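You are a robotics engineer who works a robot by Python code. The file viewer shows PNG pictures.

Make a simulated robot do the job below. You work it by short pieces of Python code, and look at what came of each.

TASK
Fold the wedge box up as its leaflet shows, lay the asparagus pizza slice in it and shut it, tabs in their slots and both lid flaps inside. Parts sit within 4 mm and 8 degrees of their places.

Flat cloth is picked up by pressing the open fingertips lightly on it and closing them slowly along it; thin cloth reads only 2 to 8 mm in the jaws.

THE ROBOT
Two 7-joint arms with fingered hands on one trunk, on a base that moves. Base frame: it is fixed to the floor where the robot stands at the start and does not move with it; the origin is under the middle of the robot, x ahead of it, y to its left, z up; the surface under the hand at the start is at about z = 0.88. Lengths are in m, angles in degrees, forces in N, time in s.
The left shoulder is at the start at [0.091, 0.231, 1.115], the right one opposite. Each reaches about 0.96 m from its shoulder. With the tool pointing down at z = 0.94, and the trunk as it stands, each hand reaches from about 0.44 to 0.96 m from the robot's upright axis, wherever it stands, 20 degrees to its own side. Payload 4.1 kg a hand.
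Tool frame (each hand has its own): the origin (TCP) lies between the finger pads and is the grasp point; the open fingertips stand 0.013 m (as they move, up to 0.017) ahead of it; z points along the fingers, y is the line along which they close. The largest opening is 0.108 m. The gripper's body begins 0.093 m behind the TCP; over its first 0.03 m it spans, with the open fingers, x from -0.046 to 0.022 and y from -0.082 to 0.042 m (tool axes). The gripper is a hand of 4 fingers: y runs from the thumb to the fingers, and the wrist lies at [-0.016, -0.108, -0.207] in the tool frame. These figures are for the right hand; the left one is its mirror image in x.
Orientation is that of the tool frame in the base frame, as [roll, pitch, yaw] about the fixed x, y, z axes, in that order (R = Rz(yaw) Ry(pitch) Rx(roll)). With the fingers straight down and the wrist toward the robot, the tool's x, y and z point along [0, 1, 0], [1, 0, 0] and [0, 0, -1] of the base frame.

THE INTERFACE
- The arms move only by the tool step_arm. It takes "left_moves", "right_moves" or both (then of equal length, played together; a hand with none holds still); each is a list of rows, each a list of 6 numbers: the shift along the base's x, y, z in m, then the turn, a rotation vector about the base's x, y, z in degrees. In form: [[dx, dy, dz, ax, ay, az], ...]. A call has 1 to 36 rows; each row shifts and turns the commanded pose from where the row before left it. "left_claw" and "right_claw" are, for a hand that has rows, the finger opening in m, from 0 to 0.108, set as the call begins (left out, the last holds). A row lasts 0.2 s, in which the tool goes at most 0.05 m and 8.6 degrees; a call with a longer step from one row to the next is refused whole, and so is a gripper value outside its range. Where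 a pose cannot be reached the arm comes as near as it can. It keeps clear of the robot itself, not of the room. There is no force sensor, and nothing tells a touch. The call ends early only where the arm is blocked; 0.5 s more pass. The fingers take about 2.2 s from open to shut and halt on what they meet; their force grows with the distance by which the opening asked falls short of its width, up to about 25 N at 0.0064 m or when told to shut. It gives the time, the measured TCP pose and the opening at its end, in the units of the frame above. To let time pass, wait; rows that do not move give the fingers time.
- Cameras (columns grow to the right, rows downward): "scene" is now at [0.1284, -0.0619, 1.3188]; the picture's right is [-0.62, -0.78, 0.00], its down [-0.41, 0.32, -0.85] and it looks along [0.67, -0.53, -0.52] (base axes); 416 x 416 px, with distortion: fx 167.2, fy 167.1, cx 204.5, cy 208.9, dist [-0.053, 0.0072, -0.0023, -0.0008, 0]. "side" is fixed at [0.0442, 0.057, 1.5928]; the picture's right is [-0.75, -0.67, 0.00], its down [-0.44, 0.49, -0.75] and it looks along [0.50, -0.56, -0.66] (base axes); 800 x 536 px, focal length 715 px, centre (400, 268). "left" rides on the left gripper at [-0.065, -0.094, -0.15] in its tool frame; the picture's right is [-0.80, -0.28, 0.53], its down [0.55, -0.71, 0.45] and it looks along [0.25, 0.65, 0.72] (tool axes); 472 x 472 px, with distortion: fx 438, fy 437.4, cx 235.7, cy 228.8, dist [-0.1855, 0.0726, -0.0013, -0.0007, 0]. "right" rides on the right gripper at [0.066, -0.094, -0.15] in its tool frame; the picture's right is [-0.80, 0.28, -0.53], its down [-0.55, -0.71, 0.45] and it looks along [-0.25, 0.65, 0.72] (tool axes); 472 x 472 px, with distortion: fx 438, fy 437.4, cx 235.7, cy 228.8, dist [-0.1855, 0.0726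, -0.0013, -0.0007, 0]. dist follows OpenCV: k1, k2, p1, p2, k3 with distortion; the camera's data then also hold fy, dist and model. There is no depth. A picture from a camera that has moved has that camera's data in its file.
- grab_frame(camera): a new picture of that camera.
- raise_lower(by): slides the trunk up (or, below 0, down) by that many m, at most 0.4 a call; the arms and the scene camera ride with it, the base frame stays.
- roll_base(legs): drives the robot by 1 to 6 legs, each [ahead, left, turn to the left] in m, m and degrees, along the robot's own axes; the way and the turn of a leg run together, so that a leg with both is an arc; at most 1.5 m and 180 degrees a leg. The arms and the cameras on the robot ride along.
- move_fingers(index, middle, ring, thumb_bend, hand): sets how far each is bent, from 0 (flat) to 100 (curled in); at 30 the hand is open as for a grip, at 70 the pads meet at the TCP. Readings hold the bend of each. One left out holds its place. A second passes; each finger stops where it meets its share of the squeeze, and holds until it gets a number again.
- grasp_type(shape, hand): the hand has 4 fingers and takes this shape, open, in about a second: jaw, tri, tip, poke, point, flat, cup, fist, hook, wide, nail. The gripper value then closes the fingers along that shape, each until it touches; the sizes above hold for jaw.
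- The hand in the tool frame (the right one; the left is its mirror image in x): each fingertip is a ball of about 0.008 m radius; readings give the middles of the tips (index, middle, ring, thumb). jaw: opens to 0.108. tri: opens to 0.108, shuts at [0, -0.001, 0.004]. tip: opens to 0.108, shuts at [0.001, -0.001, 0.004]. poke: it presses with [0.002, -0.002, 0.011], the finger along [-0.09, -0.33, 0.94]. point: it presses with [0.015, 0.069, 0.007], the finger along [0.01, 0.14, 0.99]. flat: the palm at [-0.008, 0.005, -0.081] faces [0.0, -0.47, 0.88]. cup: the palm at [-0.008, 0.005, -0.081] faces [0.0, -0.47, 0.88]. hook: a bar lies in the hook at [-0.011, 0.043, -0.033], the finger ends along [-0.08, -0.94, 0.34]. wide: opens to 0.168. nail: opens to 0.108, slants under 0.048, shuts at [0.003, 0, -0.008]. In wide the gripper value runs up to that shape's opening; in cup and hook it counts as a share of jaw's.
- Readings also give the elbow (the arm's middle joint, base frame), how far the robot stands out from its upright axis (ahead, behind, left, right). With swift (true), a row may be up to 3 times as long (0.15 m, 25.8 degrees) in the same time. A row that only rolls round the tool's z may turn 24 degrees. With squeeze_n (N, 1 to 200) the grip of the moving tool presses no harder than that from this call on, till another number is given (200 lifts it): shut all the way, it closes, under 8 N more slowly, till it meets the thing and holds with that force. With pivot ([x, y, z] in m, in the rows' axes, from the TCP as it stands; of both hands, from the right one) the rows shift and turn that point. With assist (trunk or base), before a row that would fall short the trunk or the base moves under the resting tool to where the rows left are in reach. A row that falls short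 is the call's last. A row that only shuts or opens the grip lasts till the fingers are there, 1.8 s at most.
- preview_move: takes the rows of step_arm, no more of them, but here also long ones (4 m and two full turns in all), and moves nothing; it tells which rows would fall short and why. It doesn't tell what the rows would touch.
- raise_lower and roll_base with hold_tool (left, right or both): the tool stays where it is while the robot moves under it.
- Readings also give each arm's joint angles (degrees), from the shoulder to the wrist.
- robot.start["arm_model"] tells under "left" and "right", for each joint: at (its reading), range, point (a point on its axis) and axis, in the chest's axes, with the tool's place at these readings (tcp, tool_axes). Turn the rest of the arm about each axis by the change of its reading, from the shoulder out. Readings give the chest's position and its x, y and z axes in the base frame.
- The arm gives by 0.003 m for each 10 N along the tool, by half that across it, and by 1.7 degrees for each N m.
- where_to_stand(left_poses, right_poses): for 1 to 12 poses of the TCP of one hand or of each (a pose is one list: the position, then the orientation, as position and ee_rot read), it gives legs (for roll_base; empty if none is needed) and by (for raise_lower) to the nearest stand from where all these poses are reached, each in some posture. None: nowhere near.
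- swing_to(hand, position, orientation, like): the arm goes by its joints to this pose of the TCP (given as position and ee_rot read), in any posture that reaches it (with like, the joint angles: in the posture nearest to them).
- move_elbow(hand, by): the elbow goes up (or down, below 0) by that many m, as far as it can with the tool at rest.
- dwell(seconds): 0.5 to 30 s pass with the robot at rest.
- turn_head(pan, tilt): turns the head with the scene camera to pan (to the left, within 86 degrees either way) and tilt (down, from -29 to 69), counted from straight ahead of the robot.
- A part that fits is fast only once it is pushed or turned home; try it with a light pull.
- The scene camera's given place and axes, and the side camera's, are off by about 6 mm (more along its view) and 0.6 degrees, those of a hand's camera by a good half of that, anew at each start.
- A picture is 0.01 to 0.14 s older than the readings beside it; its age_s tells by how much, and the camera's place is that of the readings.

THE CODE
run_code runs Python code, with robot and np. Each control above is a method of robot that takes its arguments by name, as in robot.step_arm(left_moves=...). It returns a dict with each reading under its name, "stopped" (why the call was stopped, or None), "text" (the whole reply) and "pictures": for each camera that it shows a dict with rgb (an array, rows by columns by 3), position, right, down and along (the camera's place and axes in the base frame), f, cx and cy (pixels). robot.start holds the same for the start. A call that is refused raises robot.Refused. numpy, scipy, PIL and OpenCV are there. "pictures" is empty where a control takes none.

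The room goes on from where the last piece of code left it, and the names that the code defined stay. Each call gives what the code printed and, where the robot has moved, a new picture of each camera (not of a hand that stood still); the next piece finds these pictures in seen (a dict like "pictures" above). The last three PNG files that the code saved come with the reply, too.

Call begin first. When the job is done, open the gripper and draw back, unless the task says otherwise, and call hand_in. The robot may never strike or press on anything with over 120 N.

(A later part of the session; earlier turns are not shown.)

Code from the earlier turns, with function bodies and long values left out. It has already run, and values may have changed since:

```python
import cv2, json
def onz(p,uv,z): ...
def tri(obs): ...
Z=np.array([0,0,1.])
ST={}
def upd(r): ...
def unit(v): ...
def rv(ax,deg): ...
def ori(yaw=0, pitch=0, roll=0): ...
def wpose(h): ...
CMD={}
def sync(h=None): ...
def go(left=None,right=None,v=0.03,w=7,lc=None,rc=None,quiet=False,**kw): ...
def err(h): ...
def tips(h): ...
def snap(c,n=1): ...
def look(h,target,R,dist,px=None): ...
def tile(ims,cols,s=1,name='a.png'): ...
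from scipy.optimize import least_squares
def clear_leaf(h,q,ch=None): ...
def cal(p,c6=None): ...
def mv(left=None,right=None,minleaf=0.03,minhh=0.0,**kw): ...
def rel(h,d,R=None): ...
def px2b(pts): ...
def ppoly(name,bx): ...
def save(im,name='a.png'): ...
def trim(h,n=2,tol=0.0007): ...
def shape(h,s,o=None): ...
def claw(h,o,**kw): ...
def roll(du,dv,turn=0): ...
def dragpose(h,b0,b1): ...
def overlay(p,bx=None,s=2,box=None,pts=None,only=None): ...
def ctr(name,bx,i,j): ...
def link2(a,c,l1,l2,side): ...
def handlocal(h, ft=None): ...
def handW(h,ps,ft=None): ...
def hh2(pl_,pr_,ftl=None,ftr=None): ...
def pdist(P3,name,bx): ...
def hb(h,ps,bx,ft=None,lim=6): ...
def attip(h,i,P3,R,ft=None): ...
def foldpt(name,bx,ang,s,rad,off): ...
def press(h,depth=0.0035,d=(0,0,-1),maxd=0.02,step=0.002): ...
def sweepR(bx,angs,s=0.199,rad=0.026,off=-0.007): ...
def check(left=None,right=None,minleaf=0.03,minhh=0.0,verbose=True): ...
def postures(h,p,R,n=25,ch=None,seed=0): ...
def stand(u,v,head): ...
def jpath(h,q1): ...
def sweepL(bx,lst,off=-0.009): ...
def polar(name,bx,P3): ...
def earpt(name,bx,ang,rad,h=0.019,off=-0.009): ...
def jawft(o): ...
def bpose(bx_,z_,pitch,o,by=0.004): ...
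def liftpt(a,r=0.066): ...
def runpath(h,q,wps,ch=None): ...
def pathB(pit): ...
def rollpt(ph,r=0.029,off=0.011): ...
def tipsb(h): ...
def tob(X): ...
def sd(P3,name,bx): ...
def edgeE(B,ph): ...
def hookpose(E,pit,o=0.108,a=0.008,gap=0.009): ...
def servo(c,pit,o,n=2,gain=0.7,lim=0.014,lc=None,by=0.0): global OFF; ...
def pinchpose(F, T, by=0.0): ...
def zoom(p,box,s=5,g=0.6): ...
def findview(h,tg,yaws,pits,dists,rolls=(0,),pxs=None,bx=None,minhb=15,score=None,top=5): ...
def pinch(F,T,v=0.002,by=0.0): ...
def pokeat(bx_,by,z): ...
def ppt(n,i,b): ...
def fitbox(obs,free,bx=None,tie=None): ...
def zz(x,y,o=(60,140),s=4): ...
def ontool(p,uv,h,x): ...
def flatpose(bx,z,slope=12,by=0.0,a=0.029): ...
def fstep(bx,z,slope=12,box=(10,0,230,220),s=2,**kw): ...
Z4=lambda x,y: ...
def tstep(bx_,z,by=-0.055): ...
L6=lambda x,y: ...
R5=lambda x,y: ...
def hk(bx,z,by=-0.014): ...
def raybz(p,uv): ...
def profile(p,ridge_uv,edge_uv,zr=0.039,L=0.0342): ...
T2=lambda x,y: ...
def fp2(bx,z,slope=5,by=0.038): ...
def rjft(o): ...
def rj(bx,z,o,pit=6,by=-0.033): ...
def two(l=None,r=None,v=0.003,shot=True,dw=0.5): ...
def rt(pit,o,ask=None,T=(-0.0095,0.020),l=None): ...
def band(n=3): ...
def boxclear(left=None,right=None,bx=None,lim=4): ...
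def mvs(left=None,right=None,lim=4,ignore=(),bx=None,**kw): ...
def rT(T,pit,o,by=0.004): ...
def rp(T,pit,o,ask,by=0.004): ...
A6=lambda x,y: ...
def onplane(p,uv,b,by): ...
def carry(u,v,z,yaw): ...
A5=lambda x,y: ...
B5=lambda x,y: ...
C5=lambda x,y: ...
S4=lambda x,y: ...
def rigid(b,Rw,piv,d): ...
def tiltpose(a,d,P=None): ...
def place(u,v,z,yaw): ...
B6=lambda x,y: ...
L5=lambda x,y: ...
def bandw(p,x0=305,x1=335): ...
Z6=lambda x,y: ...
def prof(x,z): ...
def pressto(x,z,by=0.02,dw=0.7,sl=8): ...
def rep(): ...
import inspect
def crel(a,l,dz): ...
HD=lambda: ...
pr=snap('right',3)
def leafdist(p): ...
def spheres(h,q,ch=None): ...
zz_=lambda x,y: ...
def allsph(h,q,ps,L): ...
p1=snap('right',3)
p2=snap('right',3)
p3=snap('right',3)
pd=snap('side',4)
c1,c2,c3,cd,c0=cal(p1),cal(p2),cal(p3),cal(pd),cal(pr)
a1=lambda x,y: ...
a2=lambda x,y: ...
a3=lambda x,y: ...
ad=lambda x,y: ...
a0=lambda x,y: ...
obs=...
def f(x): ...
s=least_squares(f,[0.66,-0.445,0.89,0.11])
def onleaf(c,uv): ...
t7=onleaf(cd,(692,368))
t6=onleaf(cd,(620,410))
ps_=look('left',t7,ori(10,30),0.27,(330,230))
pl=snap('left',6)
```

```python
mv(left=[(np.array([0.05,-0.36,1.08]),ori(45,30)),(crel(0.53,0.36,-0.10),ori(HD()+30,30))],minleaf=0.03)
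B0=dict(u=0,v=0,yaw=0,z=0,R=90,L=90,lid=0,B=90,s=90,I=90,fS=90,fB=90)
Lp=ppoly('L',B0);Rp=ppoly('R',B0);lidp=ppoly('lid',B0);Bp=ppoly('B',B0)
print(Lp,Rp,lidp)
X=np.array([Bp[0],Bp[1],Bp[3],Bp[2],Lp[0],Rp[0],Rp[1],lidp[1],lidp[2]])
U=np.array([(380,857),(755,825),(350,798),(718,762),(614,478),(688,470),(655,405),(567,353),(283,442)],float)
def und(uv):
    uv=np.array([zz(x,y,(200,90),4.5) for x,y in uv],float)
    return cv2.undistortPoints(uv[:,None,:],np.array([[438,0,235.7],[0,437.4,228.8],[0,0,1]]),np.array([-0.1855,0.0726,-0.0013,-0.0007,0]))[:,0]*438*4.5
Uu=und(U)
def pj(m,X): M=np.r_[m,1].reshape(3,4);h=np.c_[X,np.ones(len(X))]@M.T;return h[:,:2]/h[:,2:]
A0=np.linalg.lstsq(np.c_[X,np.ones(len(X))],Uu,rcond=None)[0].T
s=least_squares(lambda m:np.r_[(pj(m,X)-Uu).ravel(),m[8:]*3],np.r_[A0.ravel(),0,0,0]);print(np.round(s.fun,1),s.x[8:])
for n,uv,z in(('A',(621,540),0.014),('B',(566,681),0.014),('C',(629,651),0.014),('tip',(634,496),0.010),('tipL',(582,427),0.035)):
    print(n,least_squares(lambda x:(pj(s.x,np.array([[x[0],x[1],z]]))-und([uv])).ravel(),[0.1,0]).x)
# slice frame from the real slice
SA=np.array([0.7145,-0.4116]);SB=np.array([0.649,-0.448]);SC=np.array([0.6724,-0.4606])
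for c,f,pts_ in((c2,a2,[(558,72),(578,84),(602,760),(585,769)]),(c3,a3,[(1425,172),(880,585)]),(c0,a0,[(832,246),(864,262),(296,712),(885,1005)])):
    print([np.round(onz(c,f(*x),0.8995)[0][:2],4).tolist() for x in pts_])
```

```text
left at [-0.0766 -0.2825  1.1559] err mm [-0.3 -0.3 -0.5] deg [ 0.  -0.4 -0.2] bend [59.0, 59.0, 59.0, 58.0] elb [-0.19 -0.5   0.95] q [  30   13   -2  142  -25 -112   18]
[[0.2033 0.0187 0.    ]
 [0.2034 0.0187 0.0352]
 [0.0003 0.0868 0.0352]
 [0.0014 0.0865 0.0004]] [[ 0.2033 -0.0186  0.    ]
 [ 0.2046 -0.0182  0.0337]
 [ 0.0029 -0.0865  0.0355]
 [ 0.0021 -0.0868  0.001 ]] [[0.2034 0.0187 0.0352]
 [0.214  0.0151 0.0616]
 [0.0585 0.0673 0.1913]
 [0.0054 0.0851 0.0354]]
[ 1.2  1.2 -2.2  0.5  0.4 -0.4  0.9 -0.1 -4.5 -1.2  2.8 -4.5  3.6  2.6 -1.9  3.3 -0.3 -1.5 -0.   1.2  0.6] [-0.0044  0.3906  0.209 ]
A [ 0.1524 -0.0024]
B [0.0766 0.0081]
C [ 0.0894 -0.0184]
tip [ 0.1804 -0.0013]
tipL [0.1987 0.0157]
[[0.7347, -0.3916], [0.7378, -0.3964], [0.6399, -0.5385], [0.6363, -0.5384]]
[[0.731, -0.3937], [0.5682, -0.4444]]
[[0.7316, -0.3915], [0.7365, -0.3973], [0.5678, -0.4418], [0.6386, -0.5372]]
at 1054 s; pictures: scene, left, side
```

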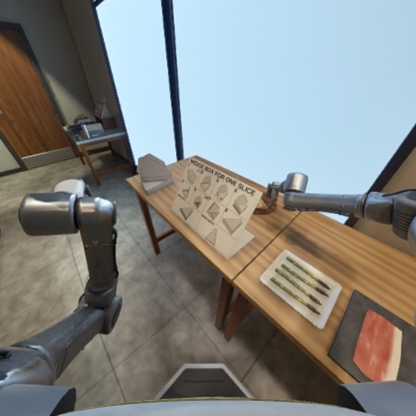

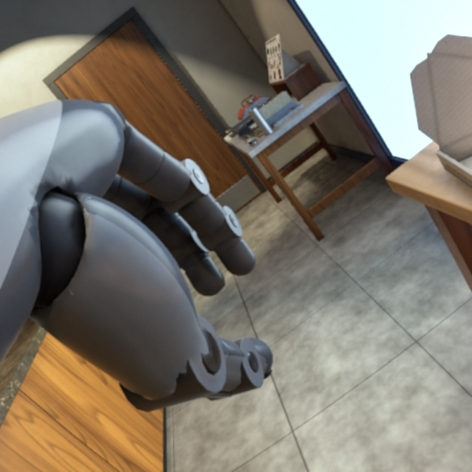

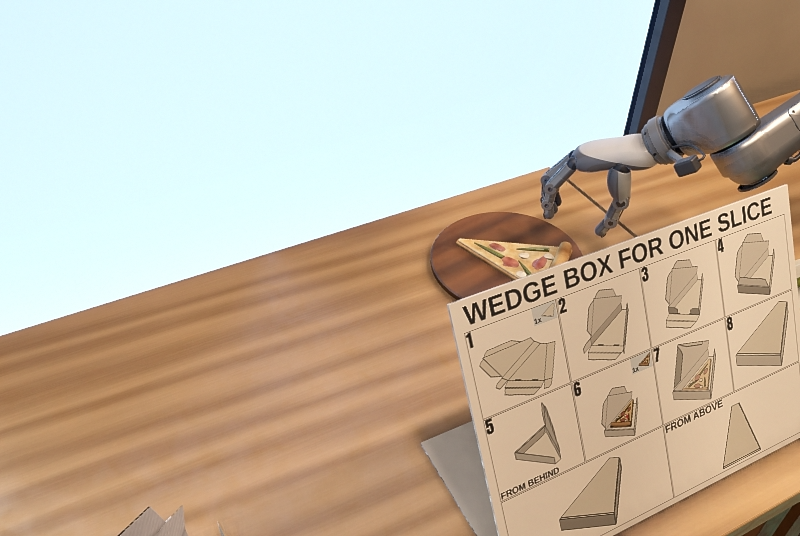

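```python
SO=np.array([0.603,-0.4905,0.0]);SY=36.2
def sw(sx,sy,z): return SO+rv(Z,SY).apply([sx,sy,0])+[0,0,z]
RG=ori(SY,8,8)
upd(robot.move_elbow(hand='right',by=-0.05));sync();err('right');print(clear_leaf('right',ST['right_joint angles']))
claw('right',0.042)
check(right=[(sw(0.007,0.003,0.95),RG),(sw(0.007,0.003,0.908),RG)])
mv(right=[(sw(0.007,0.003,0.95),RG),(sw(0.007,0.003,0.922),RG)],minleaf=0.04,v=0.015)
trim('right');print(clear_leaf('right',ST['right_joint angles']))
def tos(P): return rv(Z,-SY).apply(np.array(P)-SO)
print(tos(tips('right')))
p4=snap('right',3);save(overlay(p4,None,2.5,pts=np.array([sw(*x) for x in((0.1366,-0.0022,0.9035),(0.0622,0.0071,0.9035),(0.0737,-0.0169,0.9035),(0,0.059,0.8995),(0.0157,0.0544,0.9095),(0.0075,0,0.912))])),'a.png')
```

```text
right at [ 0.6363 -0.5305  0.9592] err mm [0. 0. 0.] deg [0. 0. 0.] bend [48.0, 48.0, 48.0, 49.0] elb [ 0.44 -0.97  1.2 ] q [ 62  57 -73  82  40 -45  76]
0.06762898631323398
check ok leaf 0.037 hh 0.442 ik 0.0 {'right': [60, 47, -75, 73, 35, -43, 78]} 
check FAIL leaf 0.037 hh 0.442 ik 0.0 {'right': [61, 48, -74, 75, 36, -44, 78]} 
Traceback (most recent call last):
  File "code206", line 7, in <module>
    mv(right=[(sw(0.007,0.003,0.95),RG),(sw(0.007,0.003,0.922),RG)],minleaf=0.04,v=0.015)
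    ~~^^^^^^^^^^^^^^^^^^^^^^^^^^^^^^^^^^^^^^^^^^^^^^^^^^^^^^^^^^^^^^^^^^^^^^^^^^^^^^^^^^^
  File "code20", line 4, in mv
    if not check(left,right,minleaf,minhh,verbose=False): raise Abort()
                                                          ^^^^^^^^^^^^^
Abort
at 1057 s; pictures: scene, right, side
```

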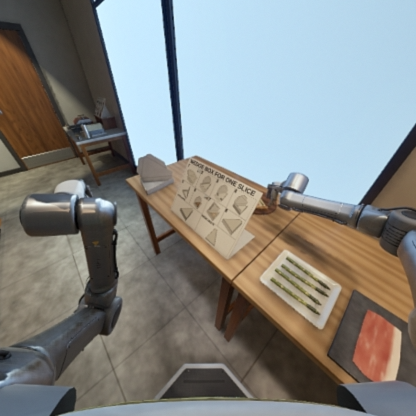

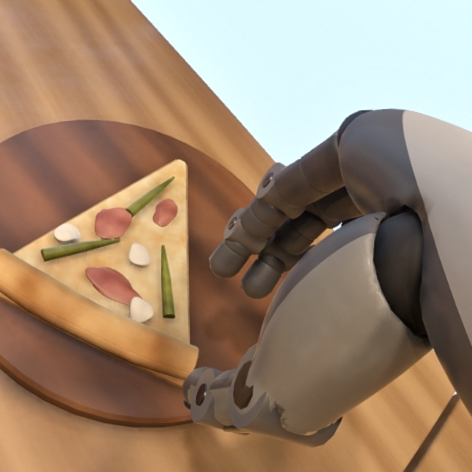

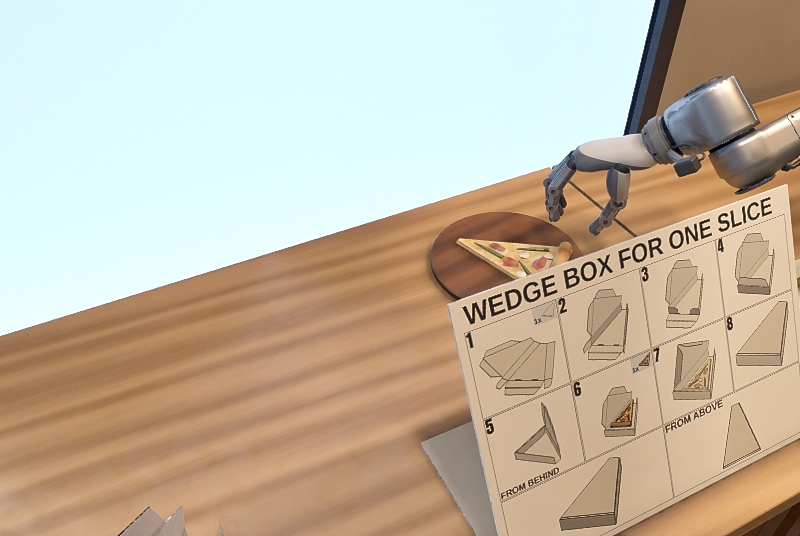

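```python
upd(robot.move_elbow(hand='right',by=0.09));sync();err('right');print(clear_leaf('right',ST['right_joint angles']))
check(right=[(sw(0.007,0.003,0.95),RG),(sw(0.007,0.003,0.908),RG)])
mv(right=[(sw(0.007,0.003,0.95),RG),(sw(0.007,0.003,0.922),RG)],minleaf=0.04,v=0.015)
trim('right');print(clear_leaf('right',ST['right_joint angles']))
def tos(P): return rv(Z,-SY).apply(np.array(P)-SO)
print(tos(tips('right')))
p4=snap('right',3);save(overlay(p4,None,2.5,pts=np.array([sw(*x) for x in((0.1366,-0.0022,0.9035),(0.0622,0.0071,0.9035),(0.0737,-0.0169,0.9035),(0,0.059,0.8995),(0.0157,0.0544,0.9095),(0.0075,0,0.912))])),'a.png')
```

```text
right at [ 0.6371 -0.5305  0.9592] err mm [0. 0. 0.] deg [0. 0. 0.] bend [54.0, 55.0, 54.0, 55.0] elb [ 0.45 -0.95  1.28] q [  80   59 -106   82   40  -31   97]
0.09160795808843868
check ok leaf 0.060 hh 0.434 ik 0.0 {'right': [75, 50, -105, 74, 36, -31, 100]} 
right at [ 0.6058 -0.484   0.9224] err mm [-1.1 -0.   0.4] deg [-0.1  0.1 -0.1] bend [54.0, 55.0, 54.0, 55.0] elb [ 0.44 -0.9   1.25] q [  77   51 -105   77   37  -33  100]
0.06995903387208154
[[ 0.0354  0.0127  0.9239]
 [ 0.0344 -0.006   0.9203]
 [ 0.0367 -0.0236  0.9234]
 [-0.0219  0.002   0.9146]]
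at 1061 s; pictures: scene, right, side, a.png
```

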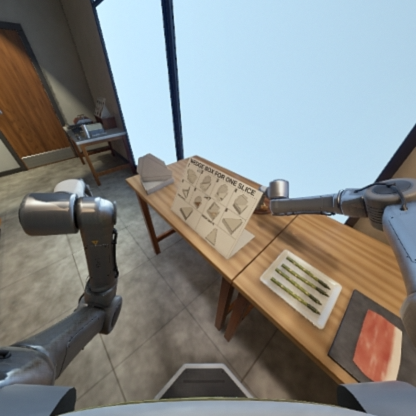

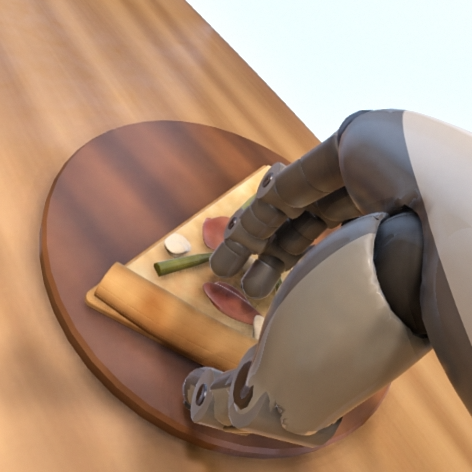

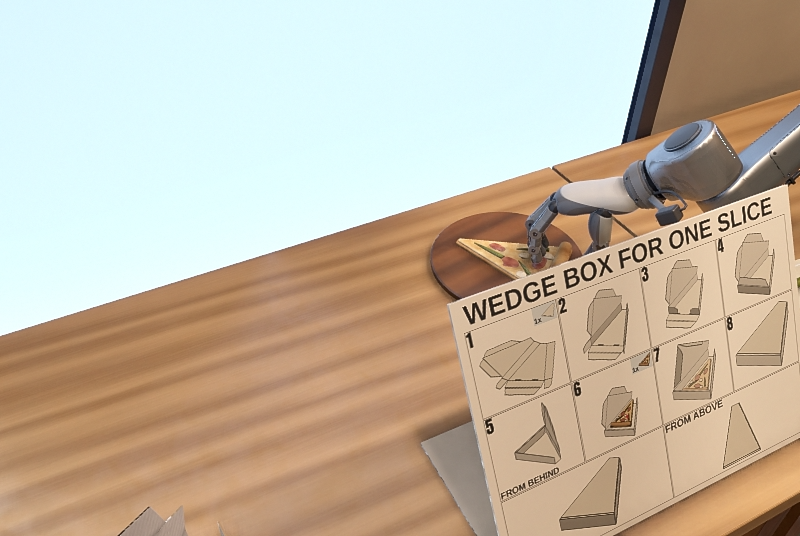

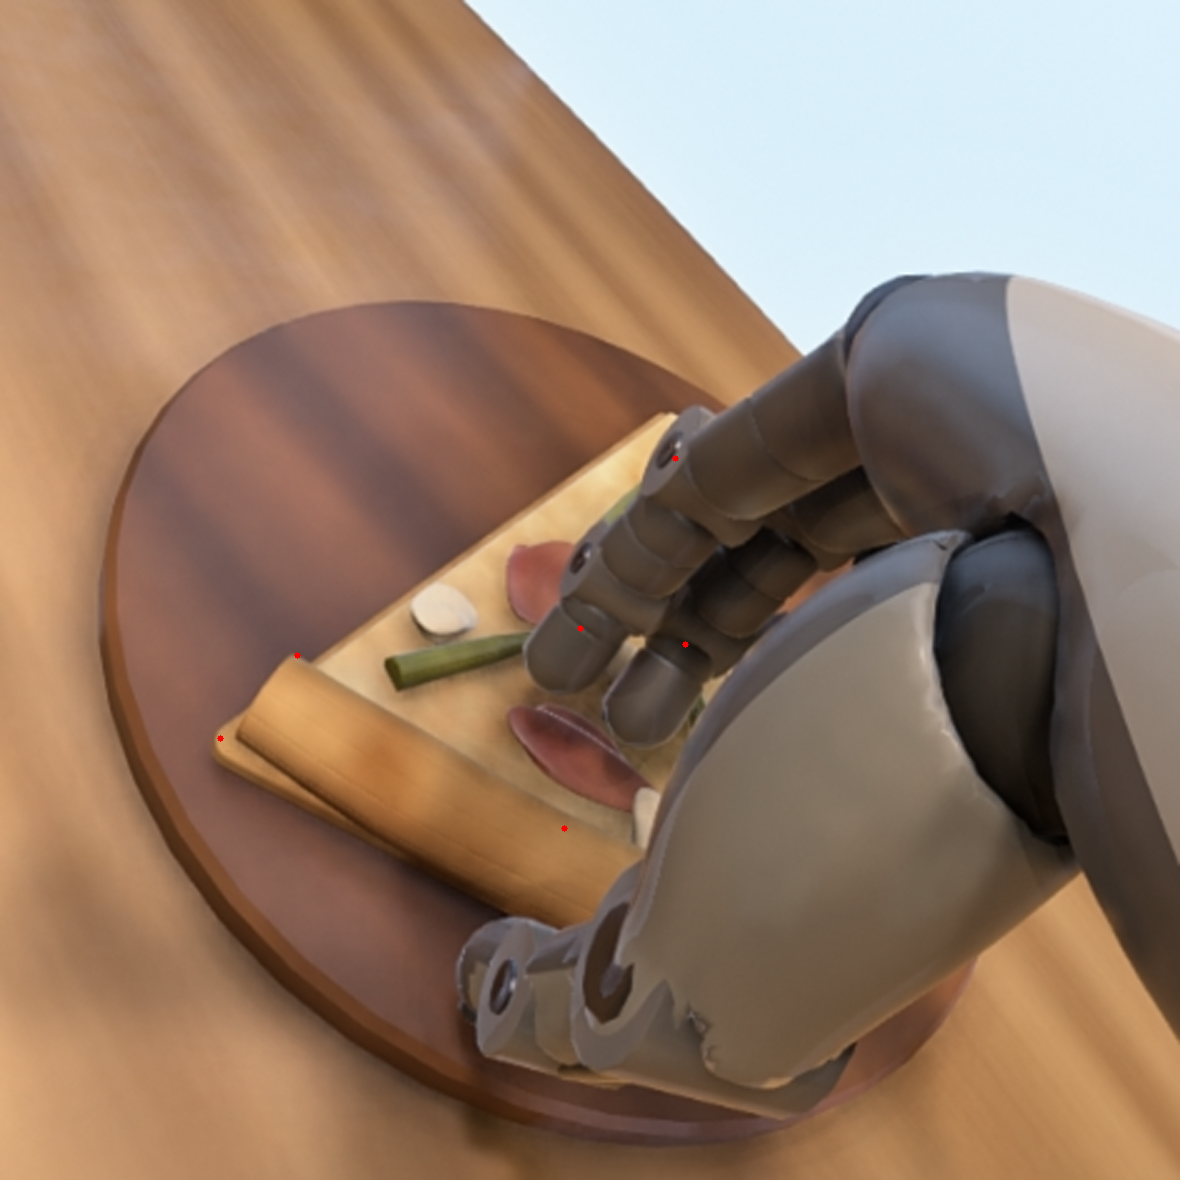

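```python
c4=cal(p4);a4=lambda x,y:zz(x,y,(0,0),2.5)
sil=[(c4,a4(*x)) for x in((400,722),(500,787),(600,840),(300,797),(400,853),(500,898))]+[(c2,a2(*x)) for x in((150,408),(300,495),(450,563),(150,552),(300,638),(450,700))]+[(c0,a0(*x)) for x in((500,715),(650,800),(800,872),(450,812),(600,898),(750,965))]+[(c3,a3(*x)) for x in((1100,568),(1250,658),(1380,716),(1000,648),(1150,738))]
rays=[(tos(onz(c,uv,0.93)[0]),tos(onz(c,uv,0.88)[0])) for c,uv in sil]
def f(x):
    s0,k,z0,a,b=x;o=[]
    for P,Q in rays:
        L=np.linspace(P,Q,400);r=np.sqrt(((L[:,0]-s0-k*L[:,1]**2)/a)**2+((L[:,2]-z0)/b)**2);o.append((r.min()-1)*9)
    return np.r_[o,(b-0.0075)*200,(z0-0.903)*100]
s=least_squares(f,[0.007,1.5,0.903,0.01,0.007],x_scale=[.001,1,.001,.001,.001]);print(s.x,np.round(s.fun,1))
```

```text
[0.0119 1.2524 0.8922 0.0086 0.0129] [ 0.3 -0.7 -1.   0.7  0.1 -1.   1.8  1.6  2.2 -1.6 -0.6 -1.  -0.4 -0.8 -1.3 -0.2  0.7  0.8 -0.2 -1.5 -1.5 -0.   0.9  1.1 -1.1]
at 1061 s; pictures: none, as the robot has not moved
```

```python
RG=ori(SY+1,8,7)
claw('right',0.036)
go(right=(sw(0.008,0.003,0.916),RG),v=0.004);trim('right')
base=CMD['right'][0].copy();w0=wpose('right')[0].copy()
for i in range(1,9):
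    go(right=(base-[0,0,0.0015*i],CMD['right'][1]),v=0.002,quiet=True)
    lag=(wpose('right')[0]-w0)[2]+0.0015*i
    print(i,round(lag*1000,1),ST['right_bend'],np.round(tos(tips('right'))[:,2],4))
    if lag>0.0014: break
p4=snap('right',3);save(zoom(p4,(60,180,330,440),4),'a.png');print(tos(tips('right')))
```

```text
right at [ 0.6073 -0.4835  0.9172] err mm [-0.4 -0.1  1.2] deg [ 0.2 -0.1 -0.2] bend [57.0, 57.0, 57.0, 58.0] elb [ 0.44 -0.9   1.25] q [  77   51 -105   76   37  -32   99]
1 -0.1 [57.0, 57.0, 57.0, 58.0] [0.9145 0.9123 0.914  0.9062]
2 1.4 [57.0, 57.0, 57.0, 58.0] [0.9145 0.9123 0.914  0.9062]
[[ 0.0343  0.0119  0.9145]
 [ 0.0334 -0.0061  0.9123]
 [ 0.0345 -0.0234  0.914 ]
 [-0.0174  0.0005  0.9062]]
at 1064 s; pictures: scene, right, side, a.png
```

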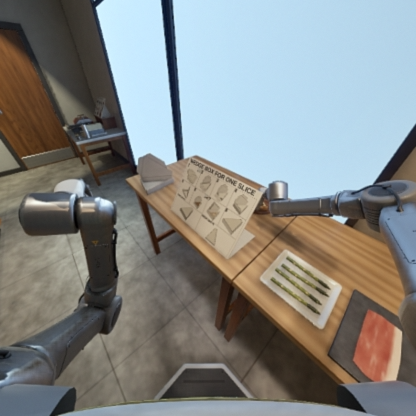

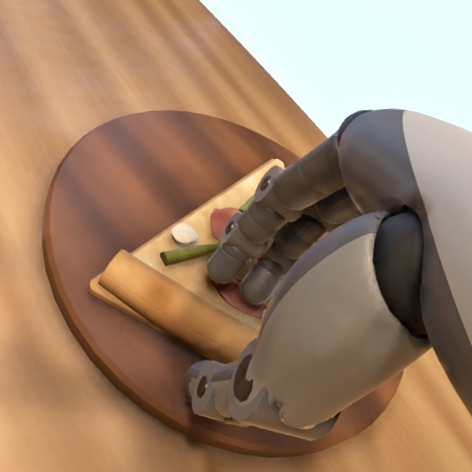

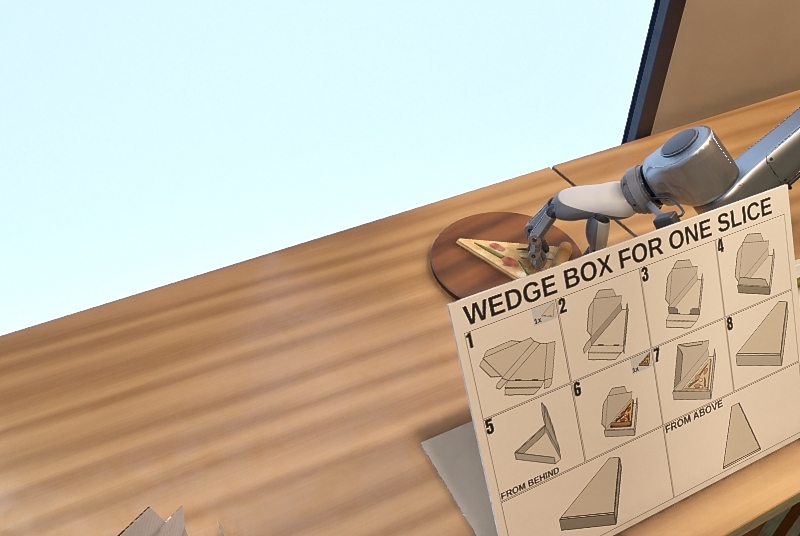

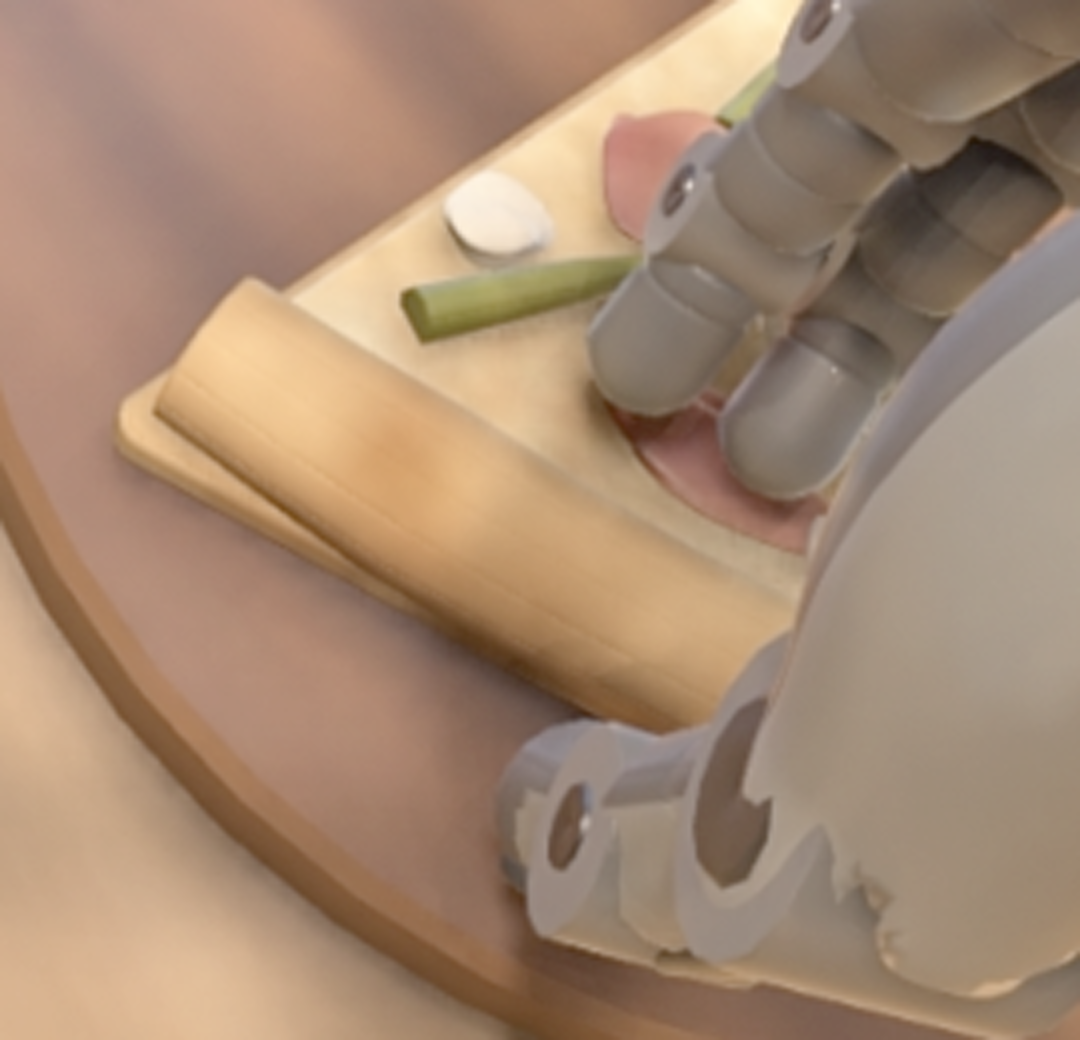

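```python
for i in range(2,8):
    dz=0.001+0.002*i
    go(right=(base-[0,0,dz],CMD['right'][1]),v=0.003,quiet=True)
    lag=(wpose('right')[0]-w0)[2]+dz
    print(i,round(lag*1000,1),ST['right_bend'],np.round(tos(tips('right'))[:,2],4))
    if lag>0.002: break
p4=snap('right',3);save(zoom(p4,(60,180,330,440),4),'a.png');print(tos(tips('right')))
```

```text
2 1.9 [57.0, 57.0, 57.0, 58.0] [0.9129 0.9107 0.9124 0.9047]
3 3.6 [57.0, 57.0, 57.0, 58.0] [0.9126 0.9105 0.9122 0.9044]
[[ 0.0348  0.0131  0.9126]
 [ 0.034  -0.0049  0.9105]
 [ 0.0353 -0.0222  0.9122]
 [-0.0168  0.0013  0.9044]]
at 1066 s; pictures: scene, side, a.png
```

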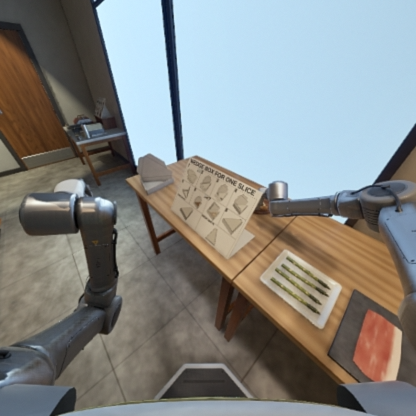

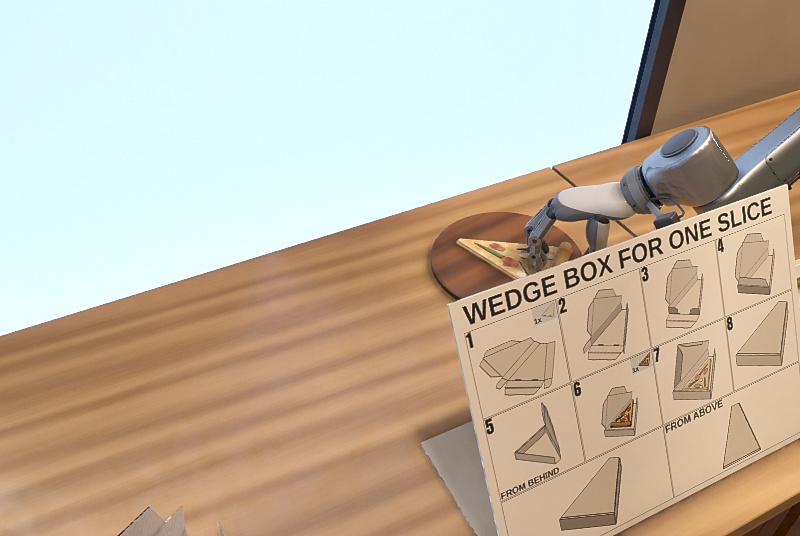

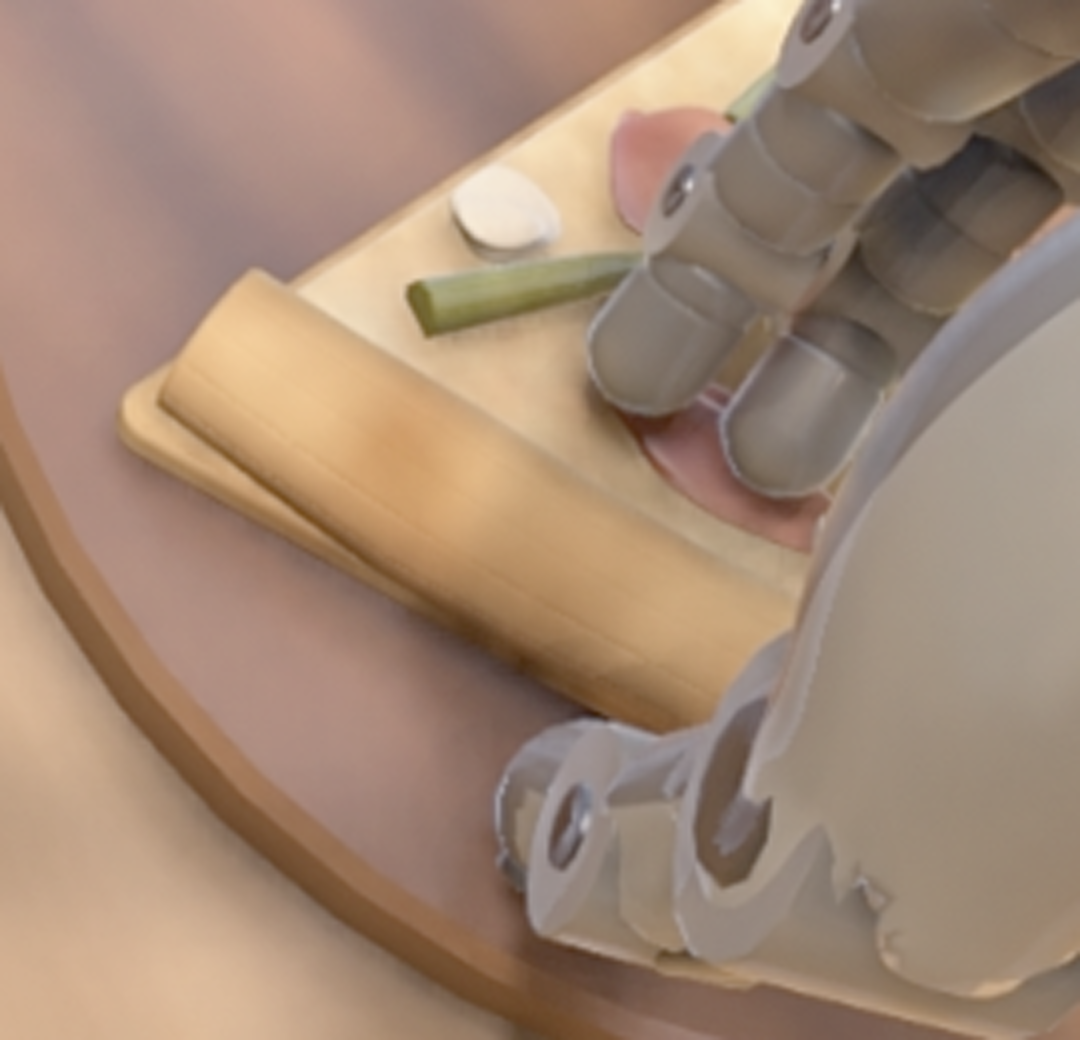

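```python
go(right=(base-[0,0,0.0025],CMD['right'][1]),v=0.003,quiet=True)
print(tos(tips('right')))
upd(robot.step_arm(right_moves=[[0]*6]*8,right_claw=0.0,squeeze_n=8))
print(ST['right_opening'],ST['right_bend']);print(tos(tips('right')));err('right')
p4=snap('right',3);save(zoom(p4,(60,130,330,440),4),'a.png')
```

```text
[[ 0.0341  0.0124  0.9134]
 [ 0.0335 -0.0054  0.911 ]
 [ 0.0346 -0.0229  0.913 ]
 [-0.0175  0.0005  0.9054]]
0.0176 [66.0, 64.0, 66.0, 63.0]
[[ 0.0215  0.0121  0.9125]
 [ 0.0242 -0.0054  0.9101]
 [ 0.0211 -0.0237  0.9122]
 [-0.0105  0.0023  0.9089]]
right at [ 0.6071 -0.4839  0.9135] err mm [-0.6 -0.5 -0. ] deg [-0.1 -0.1  0.5] bend [66.0, 64.0, 66.0, 63.0] elb [ 0.44 -0.9   1.25] q [  77   50 -105   75   37  -32   98]
at 1069 s; pictures: scene, right, side, a.png
```

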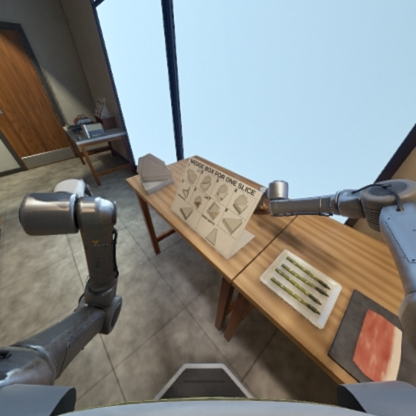

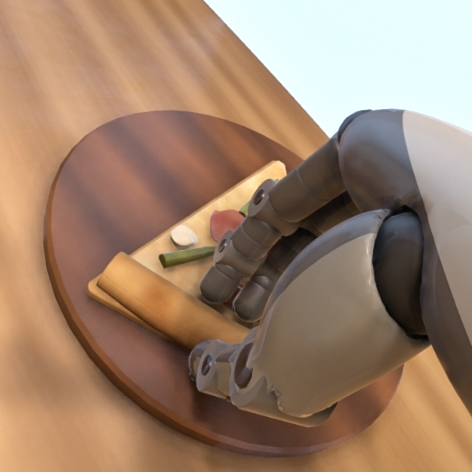

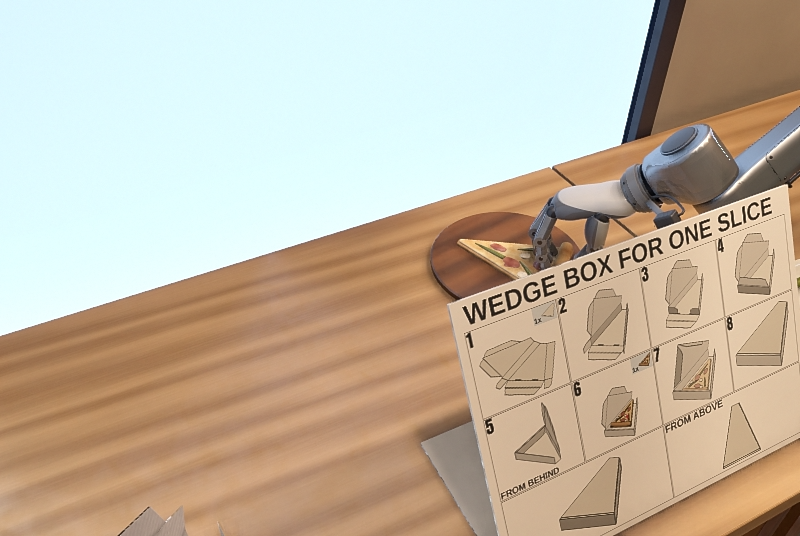

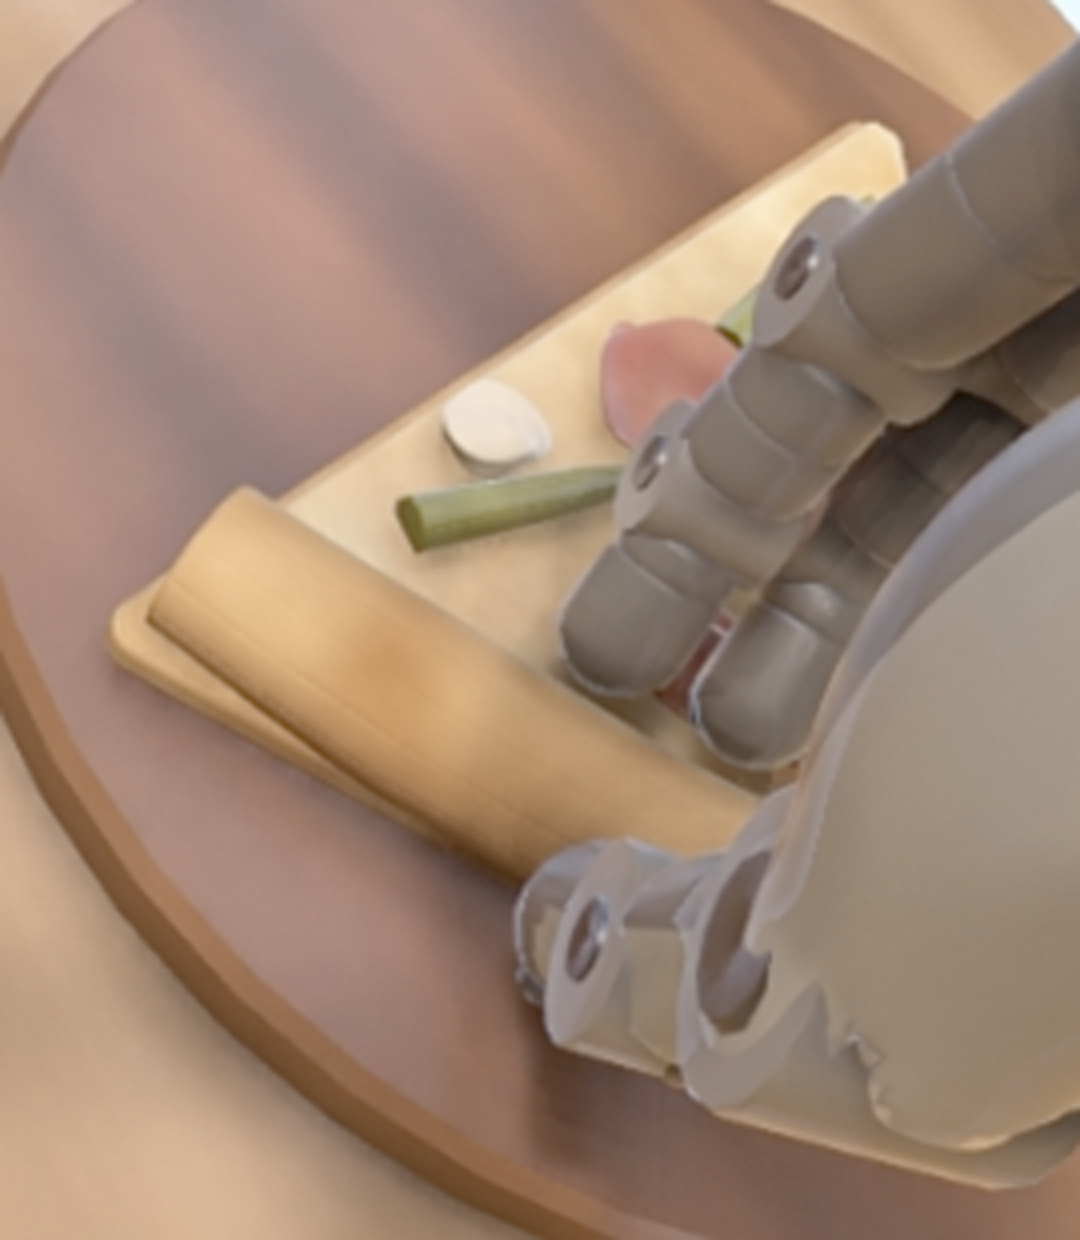

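```python
pd0=snap('side',2)
go(right=rel('right',[0,0,0.005]),v=0.002,quiet=True,squeeze_n=12);pa=snap('right',2);print(ST['right_opening'],ST['right_bend'])
go(right=rel('right',[0,0,0.007]),v=0.002,quiet=True);pb=snap('right',2);print(ST['right_opening'],ST['right_bend']);pd1=snap('side',2)
print(tos(tips('right')))
tile([zoom(x,(60,130,300,440),2) for x in(p4,pa,pb)],3,1,'a.png')
tile([zoom(x,(420,195,620,305),6) for x in(pd0,pd1)],1,1,'b.png')
```

```text
0.0137 [67.0, 66.0, 68.0, 65.0]
0.0 [70.0, 69.0, 70.0, 70.0]
[[ 0.0147  0.0123  0.9217]
 [ 0.0172 -0.0059  0.9191]
 [ 0.0159 -0.0239  0.9215]
 [-0.0012  0.0039  0.9187]]
at 1071 s; pictures: scene, right, side, a.png, b.png
```

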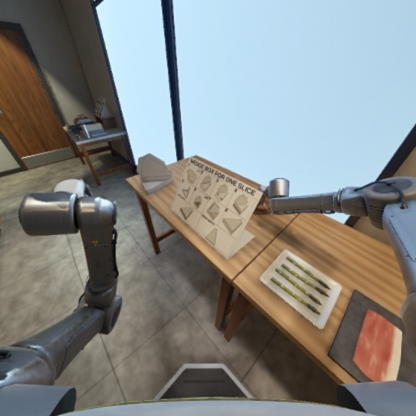

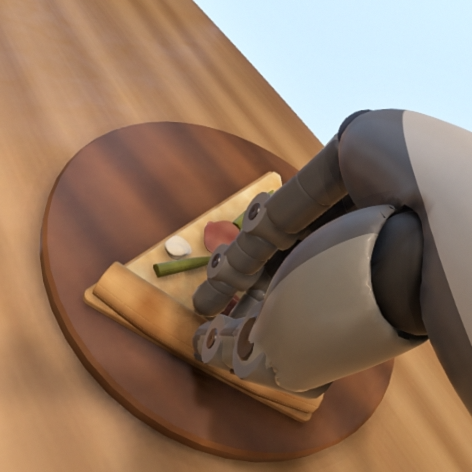

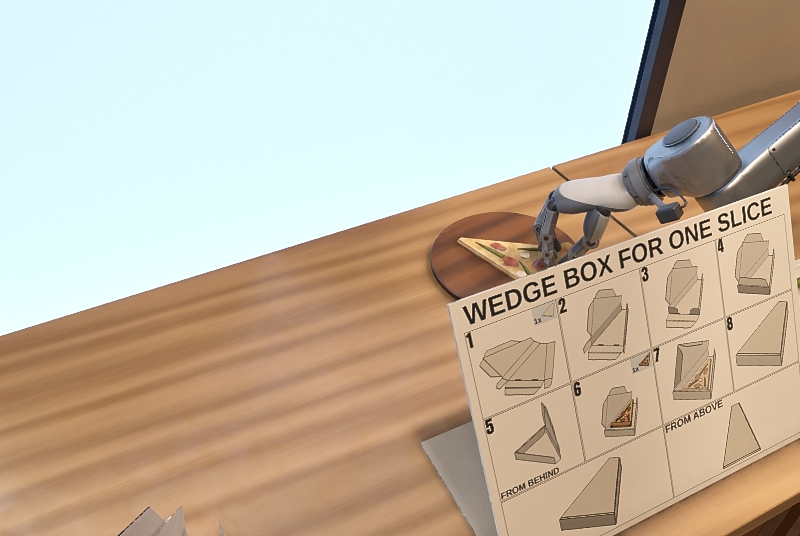

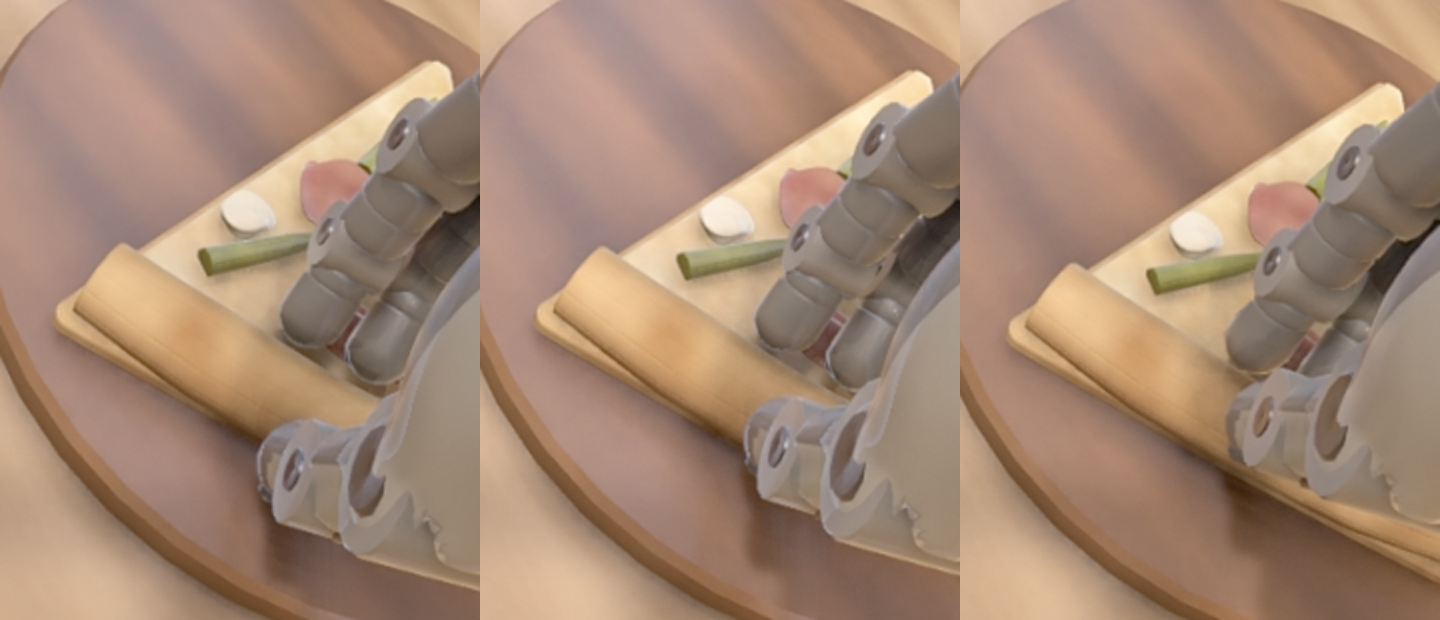

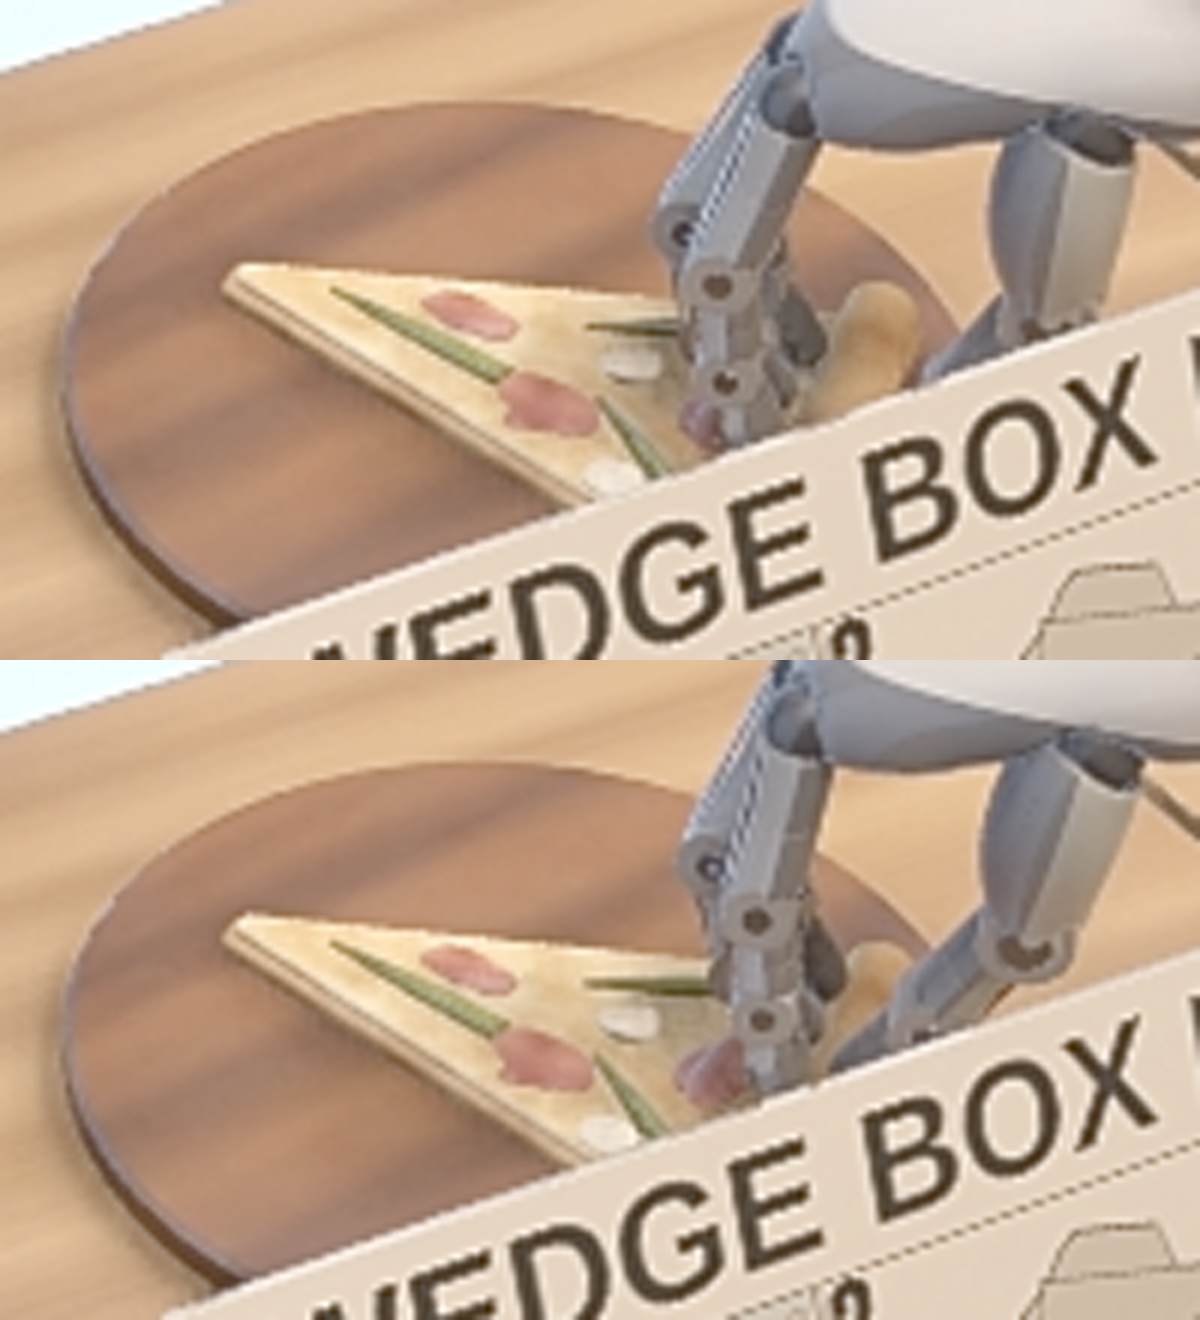

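```python
mv(right=[(sw(0.012,0.0,0.94),RG),(np.array([0.67,-0.49,0.975]),ori(45,0,6))],minleaf=0.04,v=0.015)
TB={};ims=[]
for f_,t_ in((60,30),(70,38),(75,45),(80,45),(85,38),(90,30)):
    upd(robot.move_fingers(index=f_,middle=f_,ring=f_,thumb_bend=t_,hand='right'));TB[(f_,t_)]=np.array(ST['right_fingertips'])
    print(f_,t_,ST['right_bend'],np.round(TB[(f_,t_)]*1000,1).tolist())
    ims.append(zoom(snap('side',1),(490,100,640,260),3))
tile(ims,3,1,'a.png')
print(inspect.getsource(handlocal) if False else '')
```

```text
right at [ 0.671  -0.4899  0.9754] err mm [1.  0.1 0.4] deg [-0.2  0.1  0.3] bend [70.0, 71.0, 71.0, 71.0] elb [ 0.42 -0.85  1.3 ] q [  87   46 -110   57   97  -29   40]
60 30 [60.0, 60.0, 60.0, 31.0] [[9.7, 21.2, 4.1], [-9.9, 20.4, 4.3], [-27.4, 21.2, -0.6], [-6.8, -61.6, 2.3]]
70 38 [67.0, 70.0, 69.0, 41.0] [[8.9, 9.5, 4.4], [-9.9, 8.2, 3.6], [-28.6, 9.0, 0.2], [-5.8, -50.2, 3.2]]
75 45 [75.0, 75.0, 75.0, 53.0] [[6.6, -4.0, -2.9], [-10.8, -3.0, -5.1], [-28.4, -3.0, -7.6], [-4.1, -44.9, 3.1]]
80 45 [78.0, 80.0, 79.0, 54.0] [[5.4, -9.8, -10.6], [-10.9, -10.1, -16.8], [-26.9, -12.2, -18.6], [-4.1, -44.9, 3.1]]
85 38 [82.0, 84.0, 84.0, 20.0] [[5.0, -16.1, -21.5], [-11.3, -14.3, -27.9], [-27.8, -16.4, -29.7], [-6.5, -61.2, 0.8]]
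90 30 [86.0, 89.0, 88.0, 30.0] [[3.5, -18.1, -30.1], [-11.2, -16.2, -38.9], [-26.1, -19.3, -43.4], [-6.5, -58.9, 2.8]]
at 1081 s; pictures: scene, right, side, a.png
```

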